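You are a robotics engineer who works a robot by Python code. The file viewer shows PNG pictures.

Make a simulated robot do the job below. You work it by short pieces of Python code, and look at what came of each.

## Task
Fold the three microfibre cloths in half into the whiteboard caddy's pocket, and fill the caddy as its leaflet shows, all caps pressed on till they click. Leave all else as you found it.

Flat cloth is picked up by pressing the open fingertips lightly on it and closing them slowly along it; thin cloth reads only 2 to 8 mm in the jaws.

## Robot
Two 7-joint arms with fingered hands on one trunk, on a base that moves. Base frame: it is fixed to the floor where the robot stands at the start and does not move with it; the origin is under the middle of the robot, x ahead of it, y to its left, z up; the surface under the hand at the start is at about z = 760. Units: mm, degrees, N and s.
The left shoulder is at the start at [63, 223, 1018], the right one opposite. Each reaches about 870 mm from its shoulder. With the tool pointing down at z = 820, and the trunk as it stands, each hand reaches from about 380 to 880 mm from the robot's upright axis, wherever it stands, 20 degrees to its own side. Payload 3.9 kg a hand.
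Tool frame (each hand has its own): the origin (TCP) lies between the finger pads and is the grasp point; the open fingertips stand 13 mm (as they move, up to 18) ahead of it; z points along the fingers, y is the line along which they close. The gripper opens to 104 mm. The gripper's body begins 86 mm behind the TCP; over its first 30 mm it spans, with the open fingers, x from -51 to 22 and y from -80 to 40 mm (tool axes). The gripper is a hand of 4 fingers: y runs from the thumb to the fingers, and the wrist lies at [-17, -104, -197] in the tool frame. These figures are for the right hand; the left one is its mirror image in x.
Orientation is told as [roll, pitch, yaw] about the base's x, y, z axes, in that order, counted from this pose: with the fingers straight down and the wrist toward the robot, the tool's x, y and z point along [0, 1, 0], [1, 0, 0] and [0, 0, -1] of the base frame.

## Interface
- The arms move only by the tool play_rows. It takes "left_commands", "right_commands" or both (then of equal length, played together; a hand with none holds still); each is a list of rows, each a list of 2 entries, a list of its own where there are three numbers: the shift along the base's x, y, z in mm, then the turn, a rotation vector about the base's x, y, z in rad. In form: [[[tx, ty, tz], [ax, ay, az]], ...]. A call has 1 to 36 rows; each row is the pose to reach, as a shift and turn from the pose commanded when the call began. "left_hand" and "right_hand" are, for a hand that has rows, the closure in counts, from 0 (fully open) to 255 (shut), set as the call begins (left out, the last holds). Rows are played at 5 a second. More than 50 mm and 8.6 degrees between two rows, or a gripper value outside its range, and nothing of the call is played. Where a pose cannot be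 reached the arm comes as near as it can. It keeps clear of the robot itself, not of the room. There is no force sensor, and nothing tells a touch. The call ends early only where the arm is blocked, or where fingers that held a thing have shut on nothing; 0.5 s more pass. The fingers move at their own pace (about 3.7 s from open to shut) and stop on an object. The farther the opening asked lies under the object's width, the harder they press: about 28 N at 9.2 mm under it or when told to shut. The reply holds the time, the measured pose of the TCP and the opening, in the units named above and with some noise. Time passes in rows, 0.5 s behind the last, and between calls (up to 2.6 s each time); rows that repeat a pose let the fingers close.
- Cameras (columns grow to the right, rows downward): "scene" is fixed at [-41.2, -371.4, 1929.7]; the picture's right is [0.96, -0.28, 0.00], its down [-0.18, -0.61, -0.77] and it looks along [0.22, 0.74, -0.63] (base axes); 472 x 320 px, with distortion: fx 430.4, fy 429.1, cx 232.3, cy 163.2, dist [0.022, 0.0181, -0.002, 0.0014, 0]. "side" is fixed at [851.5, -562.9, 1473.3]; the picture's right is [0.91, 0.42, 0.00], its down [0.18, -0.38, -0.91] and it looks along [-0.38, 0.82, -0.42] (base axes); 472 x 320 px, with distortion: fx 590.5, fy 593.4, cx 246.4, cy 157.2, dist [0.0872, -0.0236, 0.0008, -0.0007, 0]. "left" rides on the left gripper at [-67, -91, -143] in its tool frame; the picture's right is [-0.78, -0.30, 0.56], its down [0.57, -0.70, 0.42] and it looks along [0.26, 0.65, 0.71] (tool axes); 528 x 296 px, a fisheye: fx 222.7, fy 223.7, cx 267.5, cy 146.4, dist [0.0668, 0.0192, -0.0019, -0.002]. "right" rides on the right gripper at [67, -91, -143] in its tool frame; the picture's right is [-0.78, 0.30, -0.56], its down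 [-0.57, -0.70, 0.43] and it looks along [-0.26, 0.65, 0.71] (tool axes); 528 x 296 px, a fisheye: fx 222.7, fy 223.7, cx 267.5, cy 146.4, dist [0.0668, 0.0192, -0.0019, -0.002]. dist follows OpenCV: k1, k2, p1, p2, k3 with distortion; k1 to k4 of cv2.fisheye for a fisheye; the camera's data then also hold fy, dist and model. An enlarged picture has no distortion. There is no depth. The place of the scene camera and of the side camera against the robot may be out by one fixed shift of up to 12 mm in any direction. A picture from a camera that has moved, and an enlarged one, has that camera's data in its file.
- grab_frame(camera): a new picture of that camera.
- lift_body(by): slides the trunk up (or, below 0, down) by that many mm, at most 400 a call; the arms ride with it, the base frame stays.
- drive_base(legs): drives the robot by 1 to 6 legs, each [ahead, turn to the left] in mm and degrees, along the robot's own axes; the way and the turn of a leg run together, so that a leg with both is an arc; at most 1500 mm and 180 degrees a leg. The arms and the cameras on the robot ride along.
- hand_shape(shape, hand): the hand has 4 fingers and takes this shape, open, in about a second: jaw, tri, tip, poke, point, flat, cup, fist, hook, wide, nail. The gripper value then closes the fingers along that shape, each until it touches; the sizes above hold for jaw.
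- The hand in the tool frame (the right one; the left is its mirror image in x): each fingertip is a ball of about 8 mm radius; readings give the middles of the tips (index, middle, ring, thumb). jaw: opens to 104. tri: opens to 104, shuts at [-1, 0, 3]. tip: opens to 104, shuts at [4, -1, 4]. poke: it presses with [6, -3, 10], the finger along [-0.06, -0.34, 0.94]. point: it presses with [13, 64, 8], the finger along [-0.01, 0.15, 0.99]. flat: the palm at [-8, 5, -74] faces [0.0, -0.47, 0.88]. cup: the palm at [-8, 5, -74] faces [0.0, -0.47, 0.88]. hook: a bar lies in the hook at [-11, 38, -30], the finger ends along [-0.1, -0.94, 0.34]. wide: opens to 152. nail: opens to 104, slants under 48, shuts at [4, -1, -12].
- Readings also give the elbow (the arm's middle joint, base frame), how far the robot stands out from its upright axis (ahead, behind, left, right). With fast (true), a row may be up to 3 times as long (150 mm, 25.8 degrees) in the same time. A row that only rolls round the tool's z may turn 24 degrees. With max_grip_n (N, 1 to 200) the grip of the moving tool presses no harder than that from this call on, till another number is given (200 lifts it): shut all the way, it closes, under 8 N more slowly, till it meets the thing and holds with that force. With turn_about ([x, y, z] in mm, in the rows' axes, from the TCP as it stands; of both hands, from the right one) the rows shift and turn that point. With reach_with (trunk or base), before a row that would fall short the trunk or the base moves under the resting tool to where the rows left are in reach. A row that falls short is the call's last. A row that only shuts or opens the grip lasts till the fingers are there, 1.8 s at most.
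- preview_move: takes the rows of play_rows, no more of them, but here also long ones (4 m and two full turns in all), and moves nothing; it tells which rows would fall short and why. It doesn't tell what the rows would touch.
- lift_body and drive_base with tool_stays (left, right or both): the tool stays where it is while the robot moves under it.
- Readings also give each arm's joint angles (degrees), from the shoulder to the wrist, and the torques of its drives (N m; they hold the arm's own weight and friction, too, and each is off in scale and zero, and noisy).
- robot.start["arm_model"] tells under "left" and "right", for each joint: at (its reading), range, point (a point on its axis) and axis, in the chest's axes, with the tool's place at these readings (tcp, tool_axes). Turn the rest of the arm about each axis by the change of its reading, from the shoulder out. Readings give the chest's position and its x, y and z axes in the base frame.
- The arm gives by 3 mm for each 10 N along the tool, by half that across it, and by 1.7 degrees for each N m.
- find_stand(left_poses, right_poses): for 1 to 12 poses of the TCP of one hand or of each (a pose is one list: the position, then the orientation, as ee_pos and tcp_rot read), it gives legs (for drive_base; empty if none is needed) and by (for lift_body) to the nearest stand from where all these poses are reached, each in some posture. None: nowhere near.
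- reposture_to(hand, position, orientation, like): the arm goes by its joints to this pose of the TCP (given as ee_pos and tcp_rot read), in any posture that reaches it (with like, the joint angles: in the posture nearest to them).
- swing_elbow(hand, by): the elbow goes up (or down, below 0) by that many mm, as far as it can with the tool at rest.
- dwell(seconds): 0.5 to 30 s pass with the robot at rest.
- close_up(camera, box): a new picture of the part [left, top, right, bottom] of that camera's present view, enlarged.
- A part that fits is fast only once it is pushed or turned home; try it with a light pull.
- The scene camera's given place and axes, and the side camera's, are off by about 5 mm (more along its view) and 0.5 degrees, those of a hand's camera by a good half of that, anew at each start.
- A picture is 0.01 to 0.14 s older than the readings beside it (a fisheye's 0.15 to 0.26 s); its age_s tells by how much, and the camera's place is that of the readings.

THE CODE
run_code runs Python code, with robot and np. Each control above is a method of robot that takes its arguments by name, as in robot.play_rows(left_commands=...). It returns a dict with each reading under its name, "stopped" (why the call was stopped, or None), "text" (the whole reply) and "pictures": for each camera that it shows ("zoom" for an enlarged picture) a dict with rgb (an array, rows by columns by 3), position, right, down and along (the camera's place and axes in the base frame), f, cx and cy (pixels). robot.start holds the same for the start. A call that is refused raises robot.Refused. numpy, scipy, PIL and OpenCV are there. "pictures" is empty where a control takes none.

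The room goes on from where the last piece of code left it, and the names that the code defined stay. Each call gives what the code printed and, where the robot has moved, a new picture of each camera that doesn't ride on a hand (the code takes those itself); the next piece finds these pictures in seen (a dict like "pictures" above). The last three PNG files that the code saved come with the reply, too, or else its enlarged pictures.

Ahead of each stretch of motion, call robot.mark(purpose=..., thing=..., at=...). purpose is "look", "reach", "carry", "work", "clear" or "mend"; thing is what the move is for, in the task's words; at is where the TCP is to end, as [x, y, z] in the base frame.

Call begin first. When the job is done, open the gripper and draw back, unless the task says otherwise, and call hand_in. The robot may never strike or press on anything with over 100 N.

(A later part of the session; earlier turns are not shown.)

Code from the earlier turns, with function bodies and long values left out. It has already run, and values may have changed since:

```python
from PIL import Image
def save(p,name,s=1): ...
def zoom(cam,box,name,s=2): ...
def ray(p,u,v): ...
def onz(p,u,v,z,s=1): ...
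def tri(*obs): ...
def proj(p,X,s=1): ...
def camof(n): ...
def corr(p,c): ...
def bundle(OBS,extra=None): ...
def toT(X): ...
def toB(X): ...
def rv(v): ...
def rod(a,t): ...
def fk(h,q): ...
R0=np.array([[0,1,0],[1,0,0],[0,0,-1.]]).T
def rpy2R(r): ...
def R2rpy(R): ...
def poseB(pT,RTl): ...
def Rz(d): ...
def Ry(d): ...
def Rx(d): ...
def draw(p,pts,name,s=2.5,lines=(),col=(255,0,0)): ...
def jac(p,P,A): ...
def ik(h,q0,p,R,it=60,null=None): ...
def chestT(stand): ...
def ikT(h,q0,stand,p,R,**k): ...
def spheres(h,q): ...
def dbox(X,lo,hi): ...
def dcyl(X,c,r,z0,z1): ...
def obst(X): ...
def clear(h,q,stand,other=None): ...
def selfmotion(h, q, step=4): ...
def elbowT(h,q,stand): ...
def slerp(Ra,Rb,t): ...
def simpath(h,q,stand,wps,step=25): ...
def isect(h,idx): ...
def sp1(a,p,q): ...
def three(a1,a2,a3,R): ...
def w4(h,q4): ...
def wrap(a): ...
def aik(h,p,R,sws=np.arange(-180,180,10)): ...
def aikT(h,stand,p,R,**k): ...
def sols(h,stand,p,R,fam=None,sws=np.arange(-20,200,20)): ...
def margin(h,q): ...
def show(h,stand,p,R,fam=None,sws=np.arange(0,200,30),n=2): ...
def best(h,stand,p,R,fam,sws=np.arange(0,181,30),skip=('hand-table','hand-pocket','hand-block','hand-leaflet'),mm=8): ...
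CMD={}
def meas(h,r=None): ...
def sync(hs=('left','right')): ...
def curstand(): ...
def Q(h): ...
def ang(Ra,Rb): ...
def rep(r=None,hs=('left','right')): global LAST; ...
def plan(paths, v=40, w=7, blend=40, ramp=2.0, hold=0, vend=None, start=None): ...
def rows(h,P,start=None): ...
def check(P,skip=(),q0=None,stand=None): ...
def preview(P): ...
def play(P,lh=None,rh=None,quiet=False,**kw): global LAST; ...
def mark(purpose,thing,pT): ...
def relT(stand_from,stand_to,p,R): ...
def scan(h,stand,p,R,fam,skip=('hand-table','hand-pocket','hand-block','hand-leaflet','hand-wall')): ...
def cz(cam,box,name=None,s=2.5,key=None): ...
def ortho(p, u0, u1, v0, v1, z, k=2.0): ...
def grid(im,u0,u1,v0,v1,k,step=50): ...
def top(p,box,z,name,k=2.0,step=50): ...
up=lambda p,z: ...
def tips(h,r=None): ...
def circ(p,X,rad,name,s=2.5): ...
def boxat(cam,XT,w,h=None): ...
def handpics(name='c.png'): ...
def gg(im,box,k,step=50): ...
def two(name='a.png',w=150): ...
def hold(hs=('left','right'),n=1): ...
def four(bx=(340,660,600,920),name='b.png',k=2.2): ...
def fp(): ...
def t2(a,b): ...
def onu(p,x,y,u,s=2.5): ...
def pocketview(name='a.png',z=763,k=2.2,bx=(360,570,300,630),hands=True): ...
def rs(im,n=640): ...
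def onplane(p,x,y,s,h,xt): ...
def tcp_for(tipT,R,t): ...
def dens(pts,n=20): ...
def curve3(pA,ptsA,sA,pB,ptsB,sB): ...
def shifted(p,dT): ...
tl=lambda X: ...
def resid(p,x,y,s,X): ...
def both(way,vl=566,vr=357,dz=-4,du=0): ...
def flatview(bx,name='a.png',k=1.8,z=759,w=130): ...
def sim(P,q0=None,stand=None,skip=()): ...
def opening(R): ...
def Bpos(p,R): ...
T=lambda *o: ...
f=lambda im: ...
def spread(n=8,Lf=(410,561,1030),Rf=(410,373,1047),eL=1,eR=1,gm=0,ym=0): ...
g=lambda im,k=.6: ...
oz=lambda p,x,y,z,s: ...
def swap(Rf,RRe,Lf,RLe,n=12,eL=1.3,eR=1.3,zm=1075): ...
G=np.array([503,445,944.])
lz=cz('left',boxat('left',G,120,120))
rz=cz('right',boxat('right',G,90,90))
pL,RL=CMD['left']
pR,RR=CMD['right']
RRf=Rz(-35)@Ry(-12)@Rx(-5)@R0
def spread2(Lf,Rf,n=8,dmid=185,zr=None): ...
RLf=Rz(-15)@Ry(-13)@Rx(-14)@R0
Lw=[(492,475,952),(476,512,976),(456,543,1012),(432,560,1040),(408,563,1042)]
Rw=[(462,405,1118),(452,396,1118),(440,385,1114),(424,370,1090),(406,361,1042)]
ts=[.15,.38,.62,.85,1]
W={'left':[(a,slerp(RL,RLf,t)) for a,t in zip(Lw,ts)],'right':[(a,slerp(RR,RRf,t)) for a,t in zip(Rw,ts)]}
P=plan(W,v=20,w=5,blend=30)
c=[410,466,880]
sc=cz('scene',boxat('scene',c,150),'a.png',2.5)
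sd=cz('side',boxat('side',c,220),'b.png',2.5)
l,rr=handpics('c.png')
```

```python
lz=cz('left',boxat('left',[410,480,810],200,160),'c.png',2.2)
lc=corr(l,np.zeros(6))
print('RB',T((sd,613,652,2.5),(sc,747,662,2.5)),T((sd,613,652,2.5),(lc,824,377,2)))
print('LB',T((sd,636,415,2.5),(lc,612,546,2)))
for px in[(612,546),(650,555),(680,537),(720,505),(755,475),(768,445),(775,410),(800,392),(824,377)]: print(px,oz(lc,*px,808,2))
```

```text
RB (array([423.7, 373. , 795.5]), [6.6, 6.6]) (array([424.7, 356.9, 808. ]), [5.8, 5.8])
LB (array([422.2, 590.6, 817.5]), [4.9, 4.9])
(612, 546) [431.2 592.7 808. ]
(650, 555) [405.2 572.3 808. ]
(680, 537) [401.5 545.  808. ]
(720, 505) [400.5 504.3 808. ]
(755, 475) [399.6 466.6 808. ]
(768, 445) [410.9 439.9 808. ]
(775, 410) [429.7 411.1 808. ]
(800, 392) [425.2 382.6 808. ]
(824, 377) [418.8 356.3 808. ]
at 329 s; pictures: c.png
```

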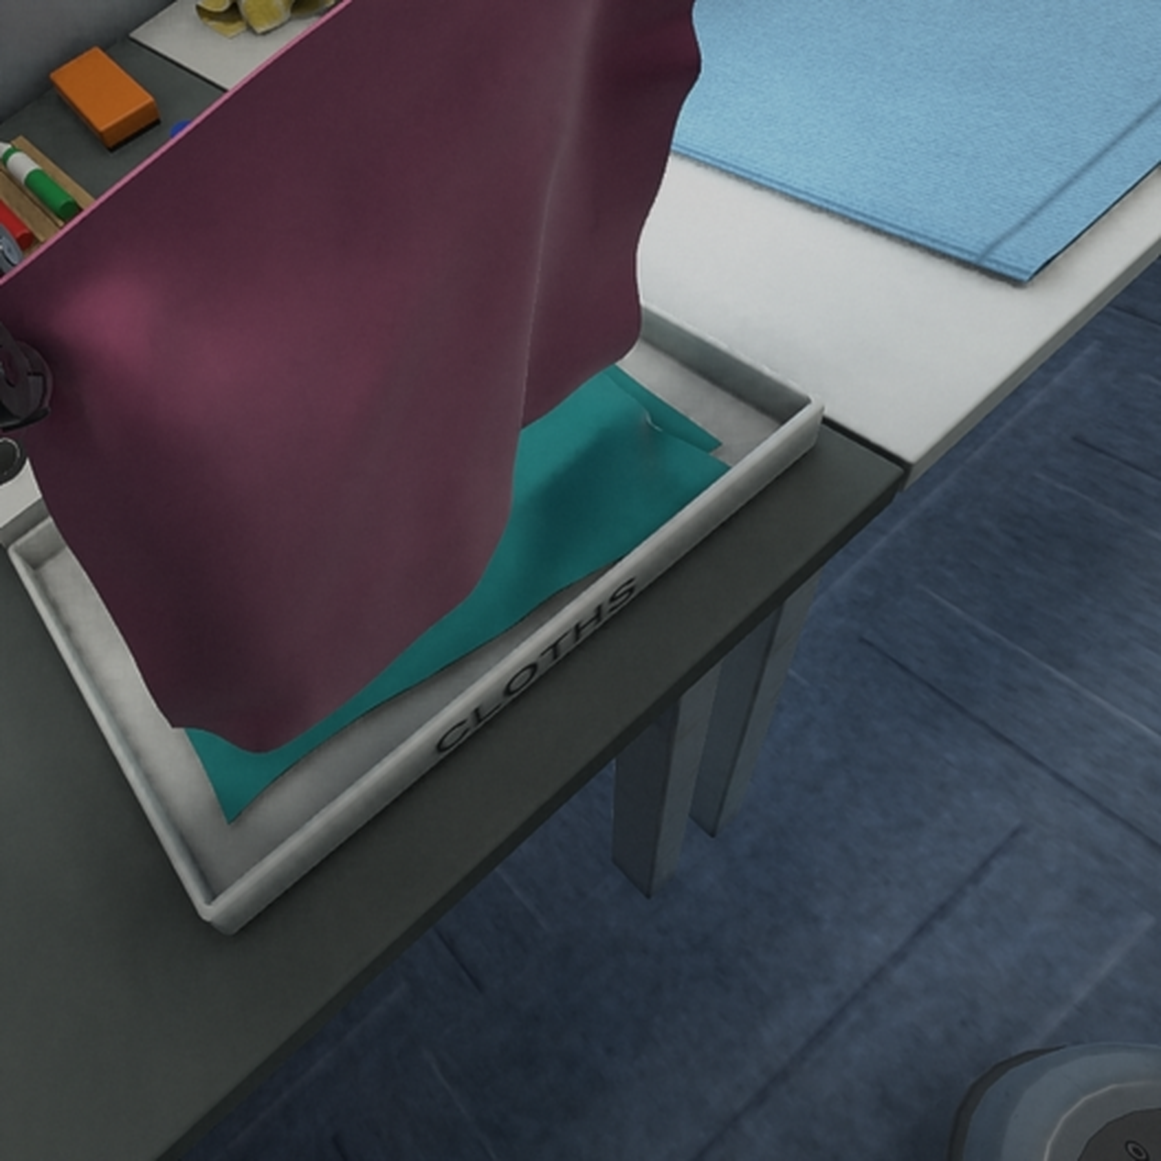

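```python
sc=cz('scene',boxat('scene',[410,466,800],120),'a.png',2.5)
sd=cz('side',boxat('side',[410,466,820],130),'b.png',2.5)
lz=cz('left',boxat('left',[410,480,810],200,160),'c.png',2.2)
```

```text
at 331 s; pictures: a.png, b.png, c.png
```

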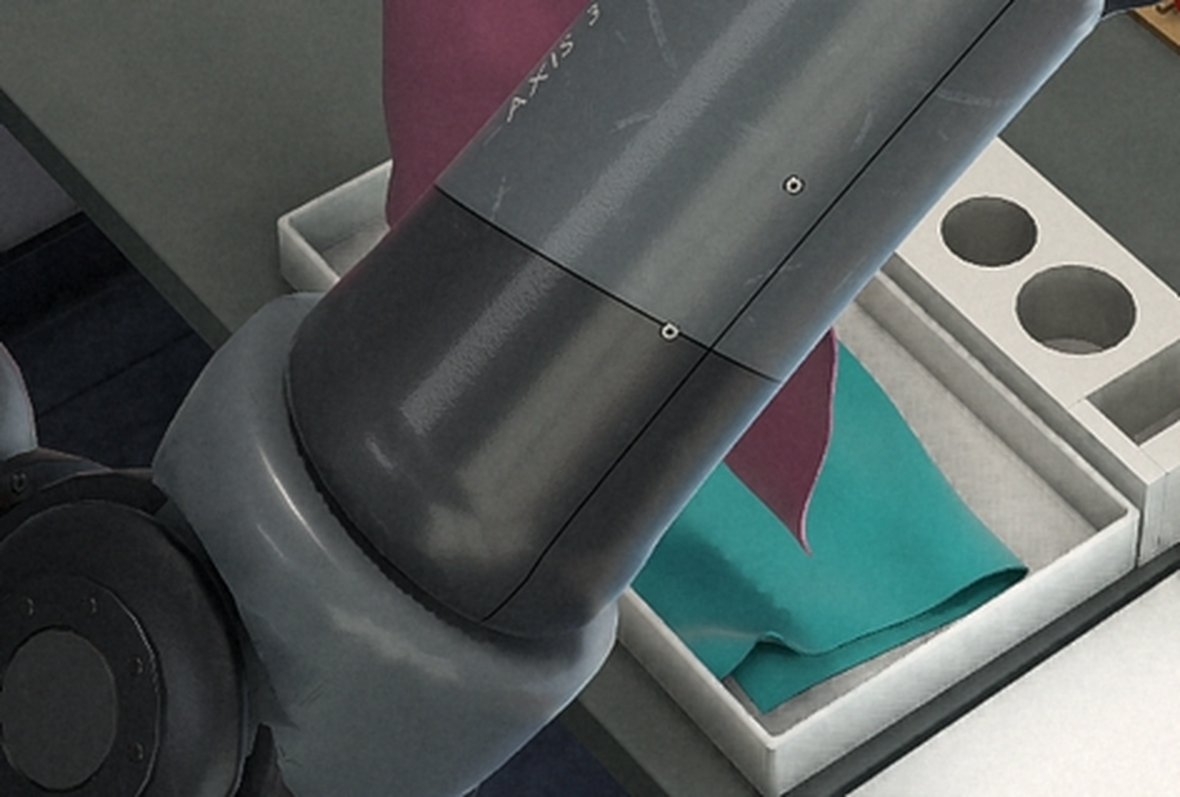

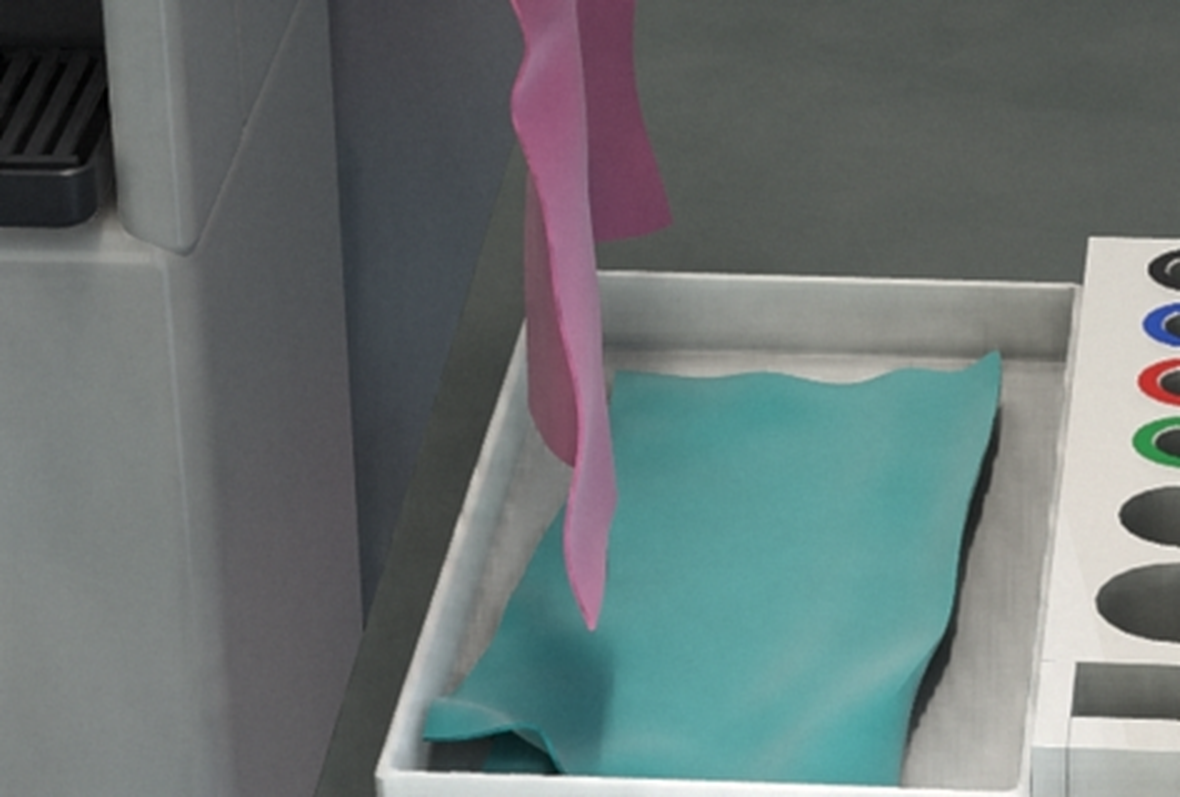

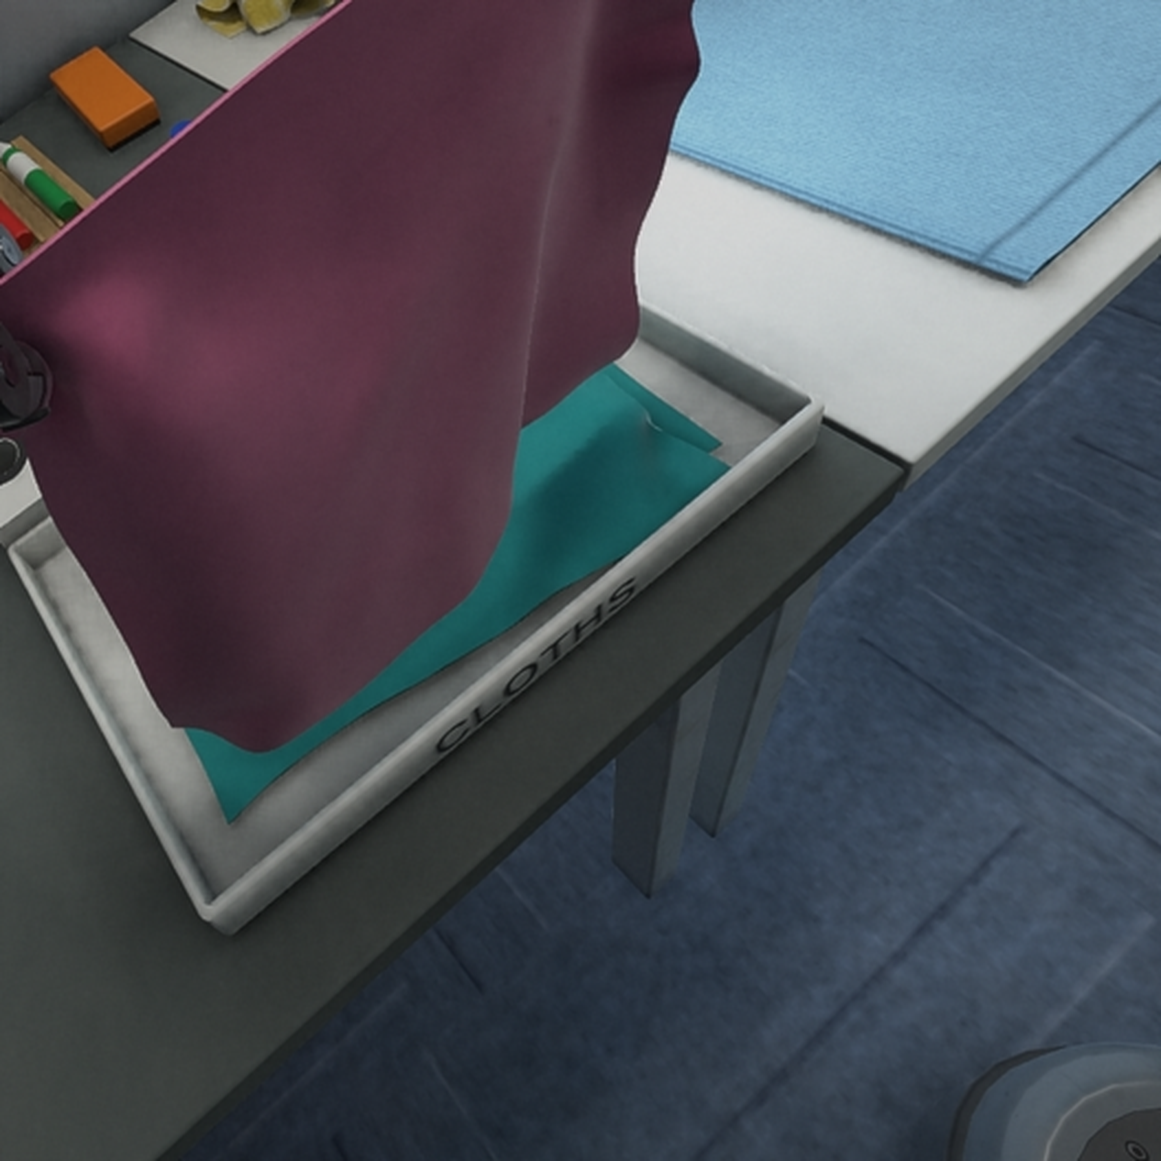

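```python
print('RB',T((sd,593,630,2.5),(sc,809,554,2.5)),T((sd,593,630,2.5),(lz,632,349,2.2)))
print('LB',T((sd,671,225,2.5),(lz,171,726,2.2)))
for px in[(171,726),(220,738),(265,752),(330,715),(400,655),(470,595),(505,530),(520,430),(570,395),(632,349)]: print(px,oz(lz,*px,810,2.2))
```

```text
RB (array([422.2, 360.5, 807. ]), [0.3, 0.3]) (array([423.4, 356.2, 809.5]), [0.9, 0.9])
LB (array([422.4, 592.4, 815.8]), [2.5, 2.5])
(171, 726) [427.4 593.6 810. ]
(220, 738) [413.7 581.  810. ]
(265, 752) [401.1 570.6 810. ]
(330, 715) [396.7 544.5 810. ]
(400, 655) [396.6 511.6 810. ]
(470, 595) [396.4 477.8 810. ]
(505, 530) [404.8 450.3 810. ]
(520, 430) [427.9 414.1 810. ]
(570, 395) [425.9 389.  810. ]
(632, 349) [424.1 356.6 810. ]
at 331 s; pictures: none, as the robot has not moved
```

```python
RLa=Rz(-12)@Ry(-2)@Rx(-14)@R0; RRa=Rz(-28)@Ry(-3)@Rx(-3)@R0
W={'left':[((402,560,1010),slerp(RLf,RLa,.4)),((378,560,1001),RLa)],'right':[((400,357,1016),slerp(RRf,RRa,.4)),((376,357,1011),RRa)]}
P=plan(W,v=12,w=4,blend=15); check(P)
if preview(P):
    mark('work','pink cloth',(378,560,1001)); play(P)
```

```text
sim left rows 7 err 0.1 margin 8 q [ 49.  62. -39. 136.  67. -69.  50.] el [  32.  867. 1074.] [(34, 'elbow-jug', 0), (50, 'elbow-disp', 2), (57, 'cam-ocam', 5), (65, 'cam-owrist', 0)]
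  sim right rows 7 err 0.1 margin 14 q [ 137.   67. -118.  130.  -88.   89.  -56.] el [ 293.  103. 1361.] [(57, 'cam-ocam', 5), (65, 'wrist-ocam', 0), (137, 'wrist-chest', 6), (285, 'hand-pocket', 5)]
  preview: every row is in reach
t 333.2 stopped: None stand [ -56.6  361.1   21.1 1131.2]
  NOTE ["left joints allow a turn about the tool's z of: [210.0, -90.0]", "right joints allow a turn about the tool's z of: [260.0, -80.0]"]
  left [ 378.6  559.8 1001.1] rpy [-14.   -2.2 -12.2] err [ 0.6 -0.2  0.1] 0.3 w 0.0 q [ 49.  62. -39. 136.  67. -69.  50.] el [  32.  867. 1073.] [(34, 'elbow-jug'), (53, 'elbow-disp')]
  right [ 375.6  356.1 1011.1] rpy [ -3.1  -2.9 -28.1] err [-0.4 -0.9  0.1] 0.2 w 0.0 q [ 137.   68. -117.  130.  -88.   89.  -56.] el [ 294.  100. 1360.] [(58, 'cam-ocam'), (137, 'wrist-chest')]
at 333 s; pictures: scene, side
```

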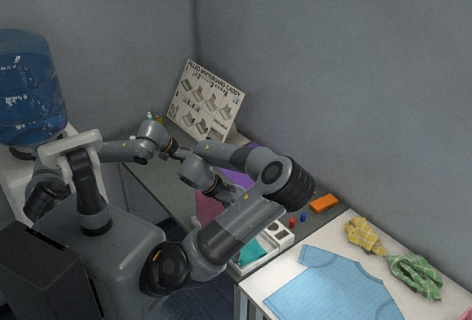

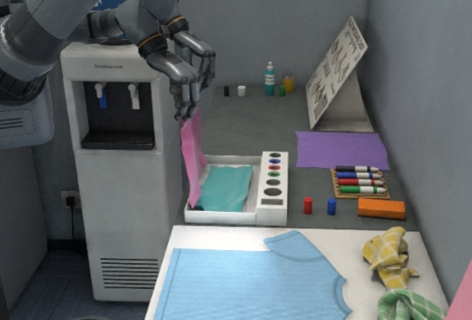

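```python
sc=cz('scene',boxat('scene',[410,466,800],120),'a.png',2.5)
sd=cz('side',boxat('side',[410,466,820],130),'b.png',2.5)
lz=cz('left',boxat('left',[395,480,780],200,160),'c.png',2.2)
```

```text
at 334 s; pictures: a.png, b.png, c.png
```

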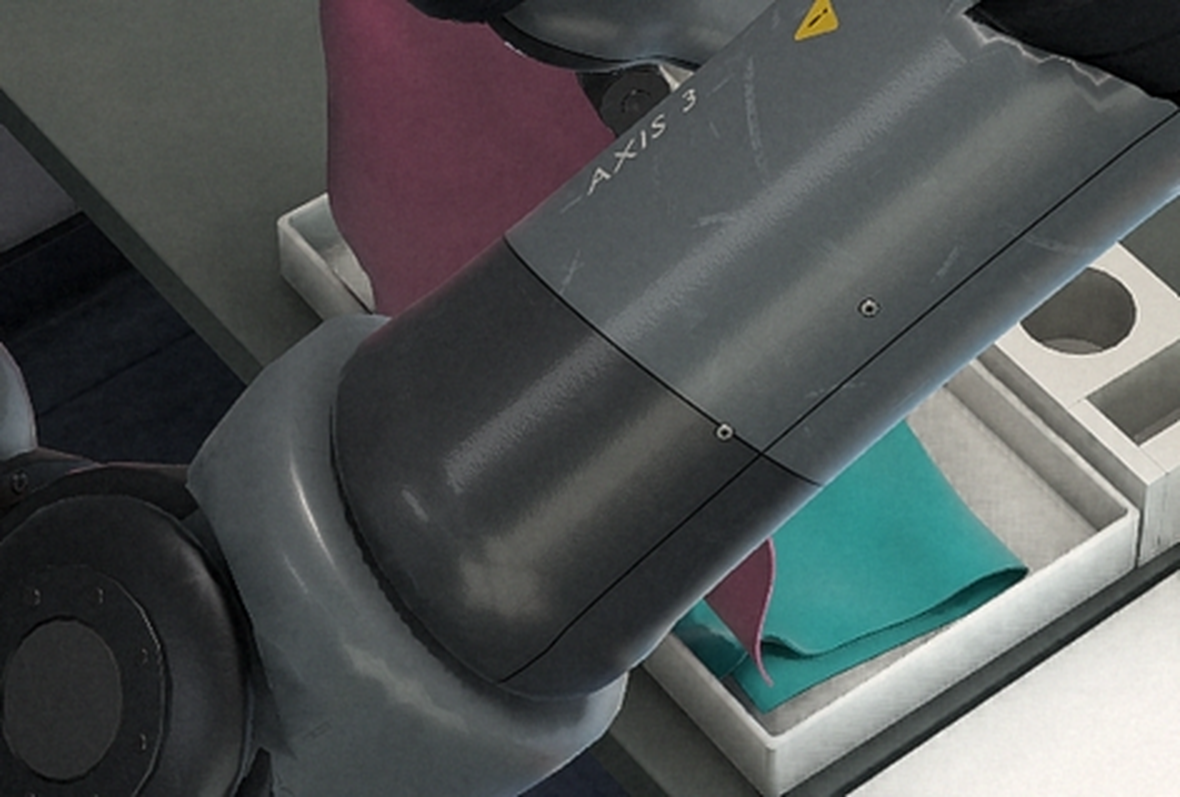

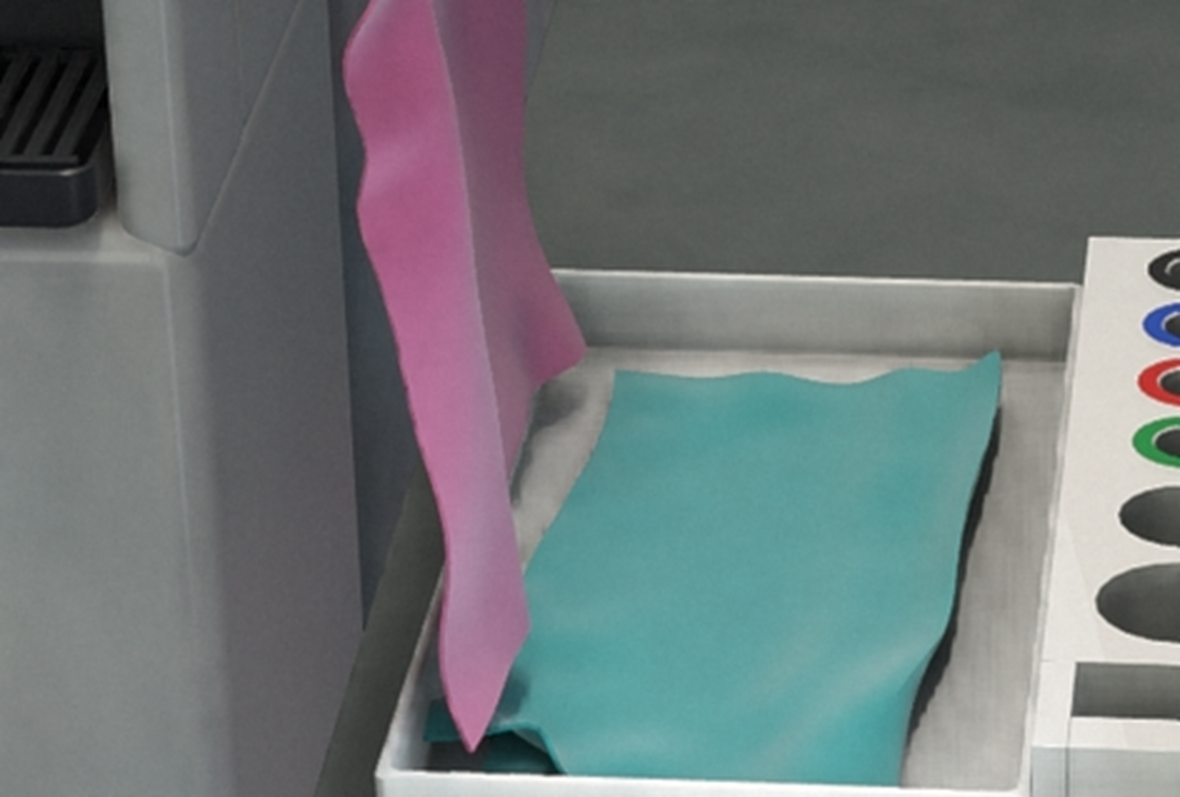

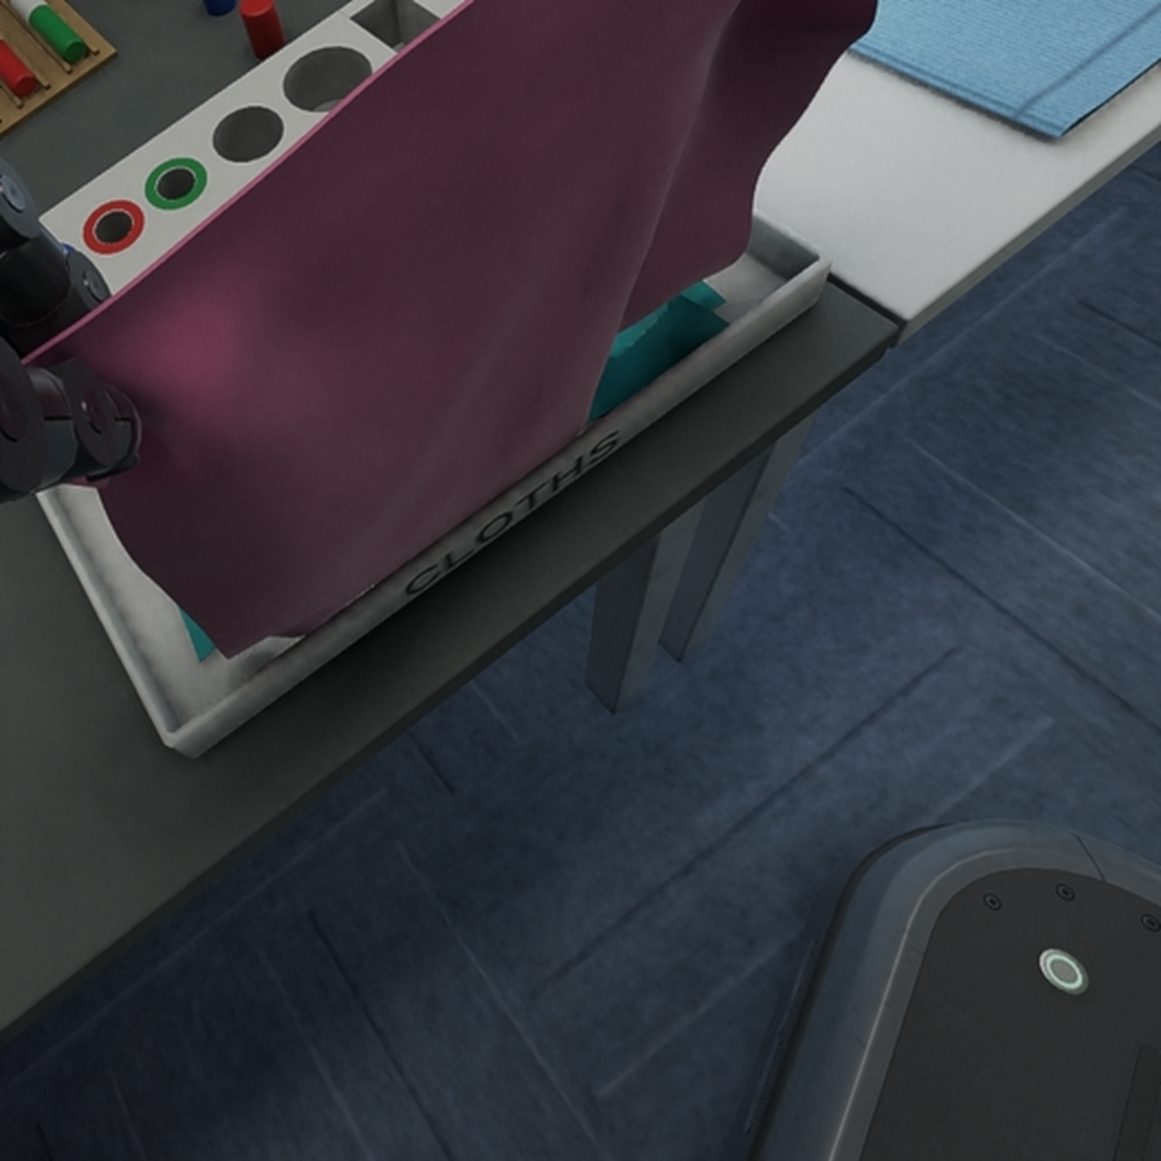

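```python
print('RB',T((sd,472,752,2.5),(sc,771,684,2.5)),T((sd,472,752,2.5),(lz,737,262,2.2)))
print('LB',T((sd,585,355,2.5),(lz,228,660,2.2)))
print('kink',T((sd,529,632,2.5),(lz,618,333,2.2)))
```

```text
RB (array([391.8, 342.9, 780. ]), [0.2, 0.2]) (array([394.5, 340.3, 782.5]), [2.2, 2.2])
LB (array([395.6, 587. , 774.9]), [1.7, 1.7])
kink (array([401. , 395. , 786.7]), [0.3, 0.3])
at 334 s; pictures: none, as the robot has not moved
```

```python
W={'left':[((380,560,990),RLa,7),((398,560,982),RLa,9),((412,560,975),slerp(RLa,RLf,.3),11),((448,560,946),slerp(RLa,RLf,.6)),((528,560,873),RLf)],
   'right':[((377,357,1001),RRa),((394,357,992),RRa),((408,357,984),slerp(RRa,RRf,.3)),((444,357,953),slerp(RRa,RRf,.6)),((525,357,880),RRf)]}
P=plan(W,v=16,w=4,blend=10); check(P)
if preview(P):
    mark('work','pink cloth',(528,560,873)); play(P)
```

```text
sim left rows 17 err 0.1 margin 8 q [ 47.  42. -54. 103.  51. -44.  33.] el [  89.  810. 1003.] [(34, 'elbow-jug', 0), (48, 'elbow-disp', 5), (56, 'cam-ocam', 0), (67, 'cam-owrist', 15)]
  sim right rows 17 err 0.1 margin 14 q [ 116.   47. -126.  101. -104.   81.  -51.] el [ 363.  197. 1289.] [(56, 'cam-ocam', 0), (67, 'wrist-ocam', 15), (137, 'wrist-chest', 0), (140, 'hand-block', 16)]
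  preview: every row is in reach
t 340.9 stopped: None stand [ -56.6  360.8   21.1 1132.4]
  NOTE ["left joints allow a turn about the tool's z of: [110.0, -60.0]", "right joints allow a turn about the tool's z of: [260.0, -80.0]"]
  left [528.2 559.9 873.2] rpy [-14.  -13.3 -15.2] err [ 0.2 -0.1  0.2] 0.4 w 0.0 q [ 47.  42. -53. 103.  51. -44.  32.] el [  88.  809. 1002.] [(70, 'cam-owrist'), (79, 'elbow-disp')]
  right [525.6 356.2 880.1] rpy [ -5.  -11.7 -34.9] err [ 0.6 -0.8  0.1] 0.3 w 0.0 q [ 115.   48. -126.  101. -104.   80.  -52.] el [ 364.  195. 1289.] [(70, 'wrist-ocam'), (141, 'hand-block')]
at 341 s; pictures: scene, side
```

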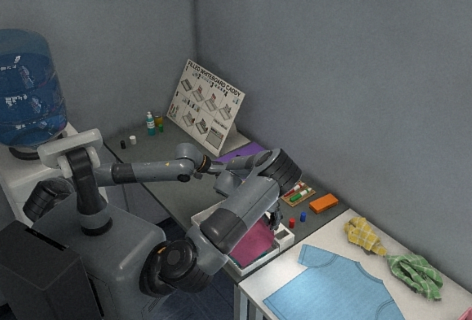

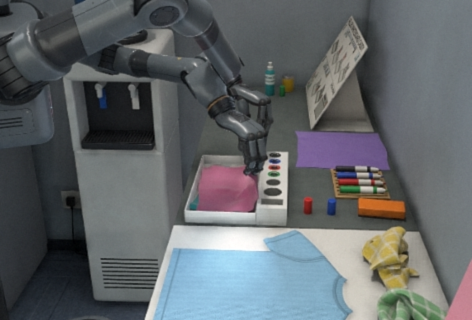

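```python
c=[465,466,800]
sc=cz('scene',boxat('scene',c,130),'a.png',2.5)
sd=cz('side',boxat('side',c,140),'b.png',2.5)
l,rr=handpics('c.png')
```

```text
at 342 s; pictures: a.png, b.png, c.png
```

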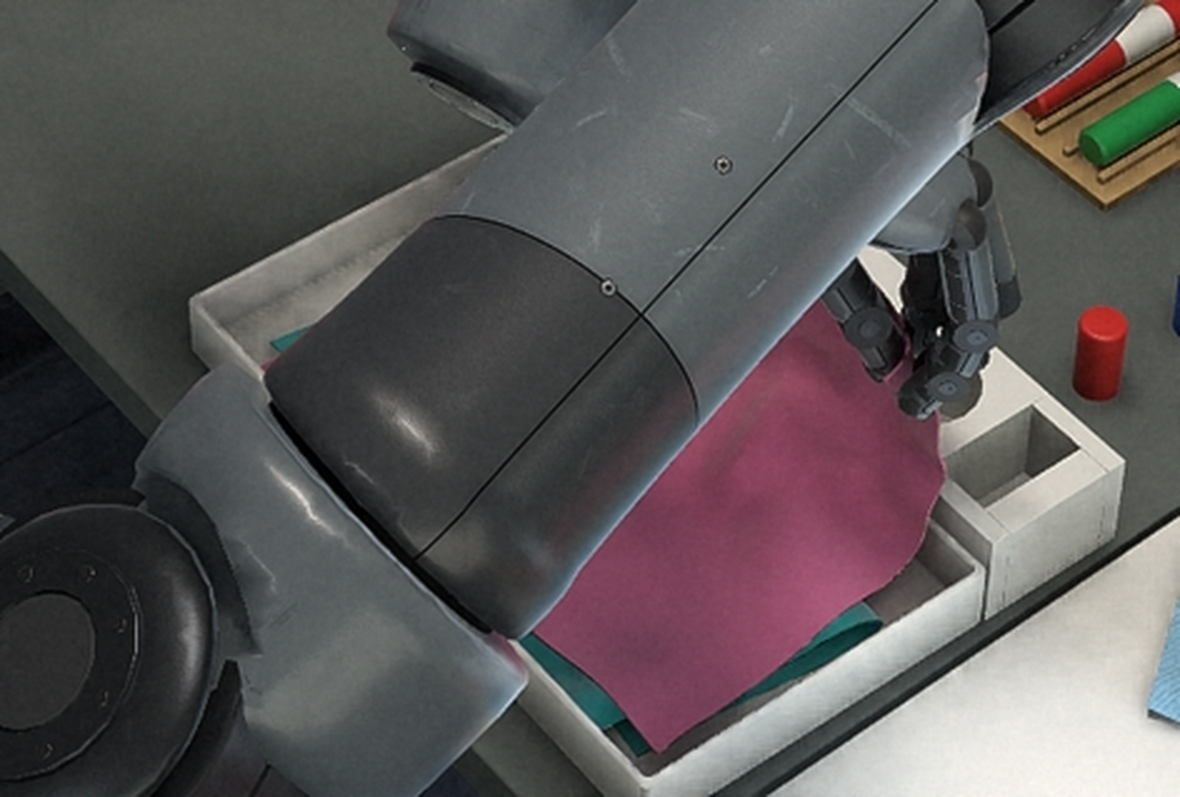

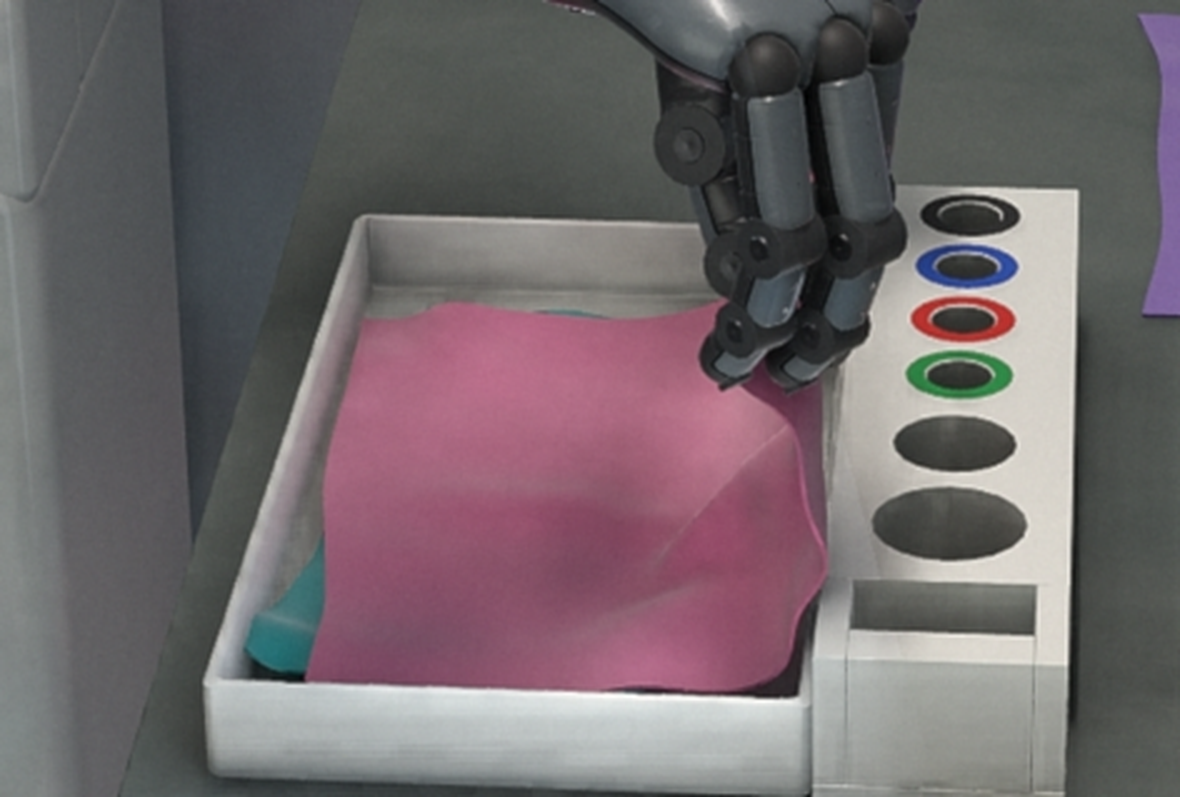

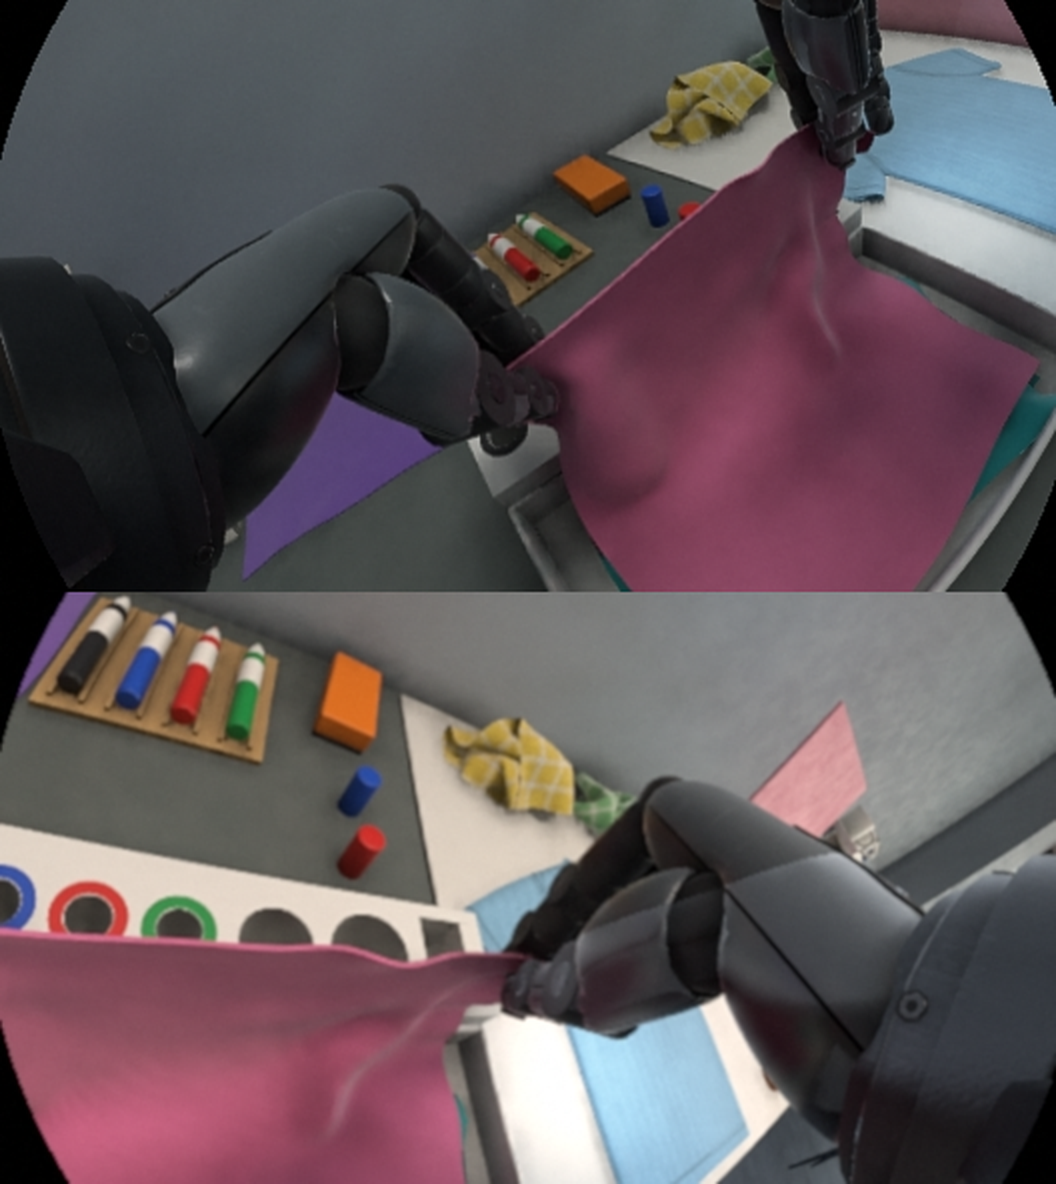

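```python
RLe=Rz(-16)@Ry(-21)@Rx(-8)@R0; RRe=Rz(-35)@Ry(-19)@Rx(0)@R0
W={'left':[((442,560,801),RLe)],'right':[((441,357,803),RRe)]}
P=plan(W,v=15,w=4); check(P,skip=('hand-pocket','hand-block','hand-table'))
if preview(P):
    mark('work','pink cloth',(442,560,801)); play(P)
```

```text
sim left rows 9 err 0.0 margin 28 q [ 23.  45. -53. 116.  20. -35.  39.] el [-16. 808. 941.] [(56, 'cam-ocap', 8), (61, 'cam-owrist', 6), (72, 'elbow-disp', 3), (86, 'elbow-jug', 2)]
  sim right rows 9 err 0.0 margin 20 q [ 108.   33. -127.  110. -112.   88.  -22.] el [ 374.  263. 1240.] [(56, 'cap-ocam', 8), (61, 'wrist-ocam', 6), (171, 'wrist-chest', 8), (192, 'elbow-chest', 5)]
  preview: every row is in reach
t 347.1 stopped: None stand [ -56.6  361.    21.1 1131.3]
  NOTE ["left joints allow a turn about the tool's z of: [30.0, -30.0]", "right joints allow a turn about the tool's z of: [230.0, -110.0]"]
  left [442.2 559.7 801.9] rpy [ -8.1 -21.2 -15.9] err [ 0.2 -0.3  0.9] 0.2 w 0.0 q [ 23.  46. -53. 116.  20. -35.  39.] el [-16. 809. 941.] [(56, 'cam-ocap'), (66, 'hand-pocket')]
  right [440.9 356.1 803.4] rpy [ -0.1 -19.1 -35.1] err [-0.1 -0.9  0.4] 0.2 w 0.0 q [ 108.   32. -127.  110. -112.   87.  -22.] el [ 372.  265. 1242.] [(56, 'cap-ocam'), (72, 'hand-pocket')]
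at 347 s; pictures: scene, side
```

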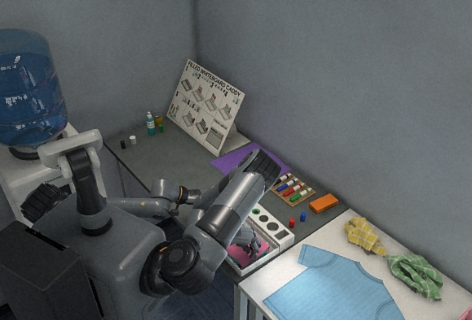

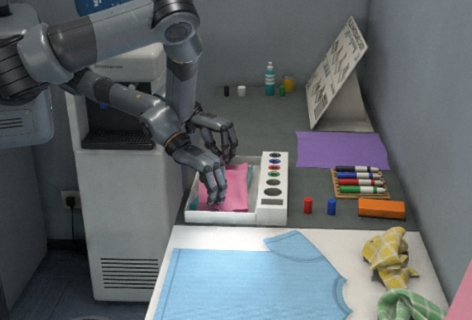

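```python
pocketview('a.png',z=775)
sd=cz('side',boxat('side',[450,466,790],130),'b.png',2.5)
l,rr=handpics('c.png')
```

```text
at 348 s; pictures: a.png, b.png, c.png
```

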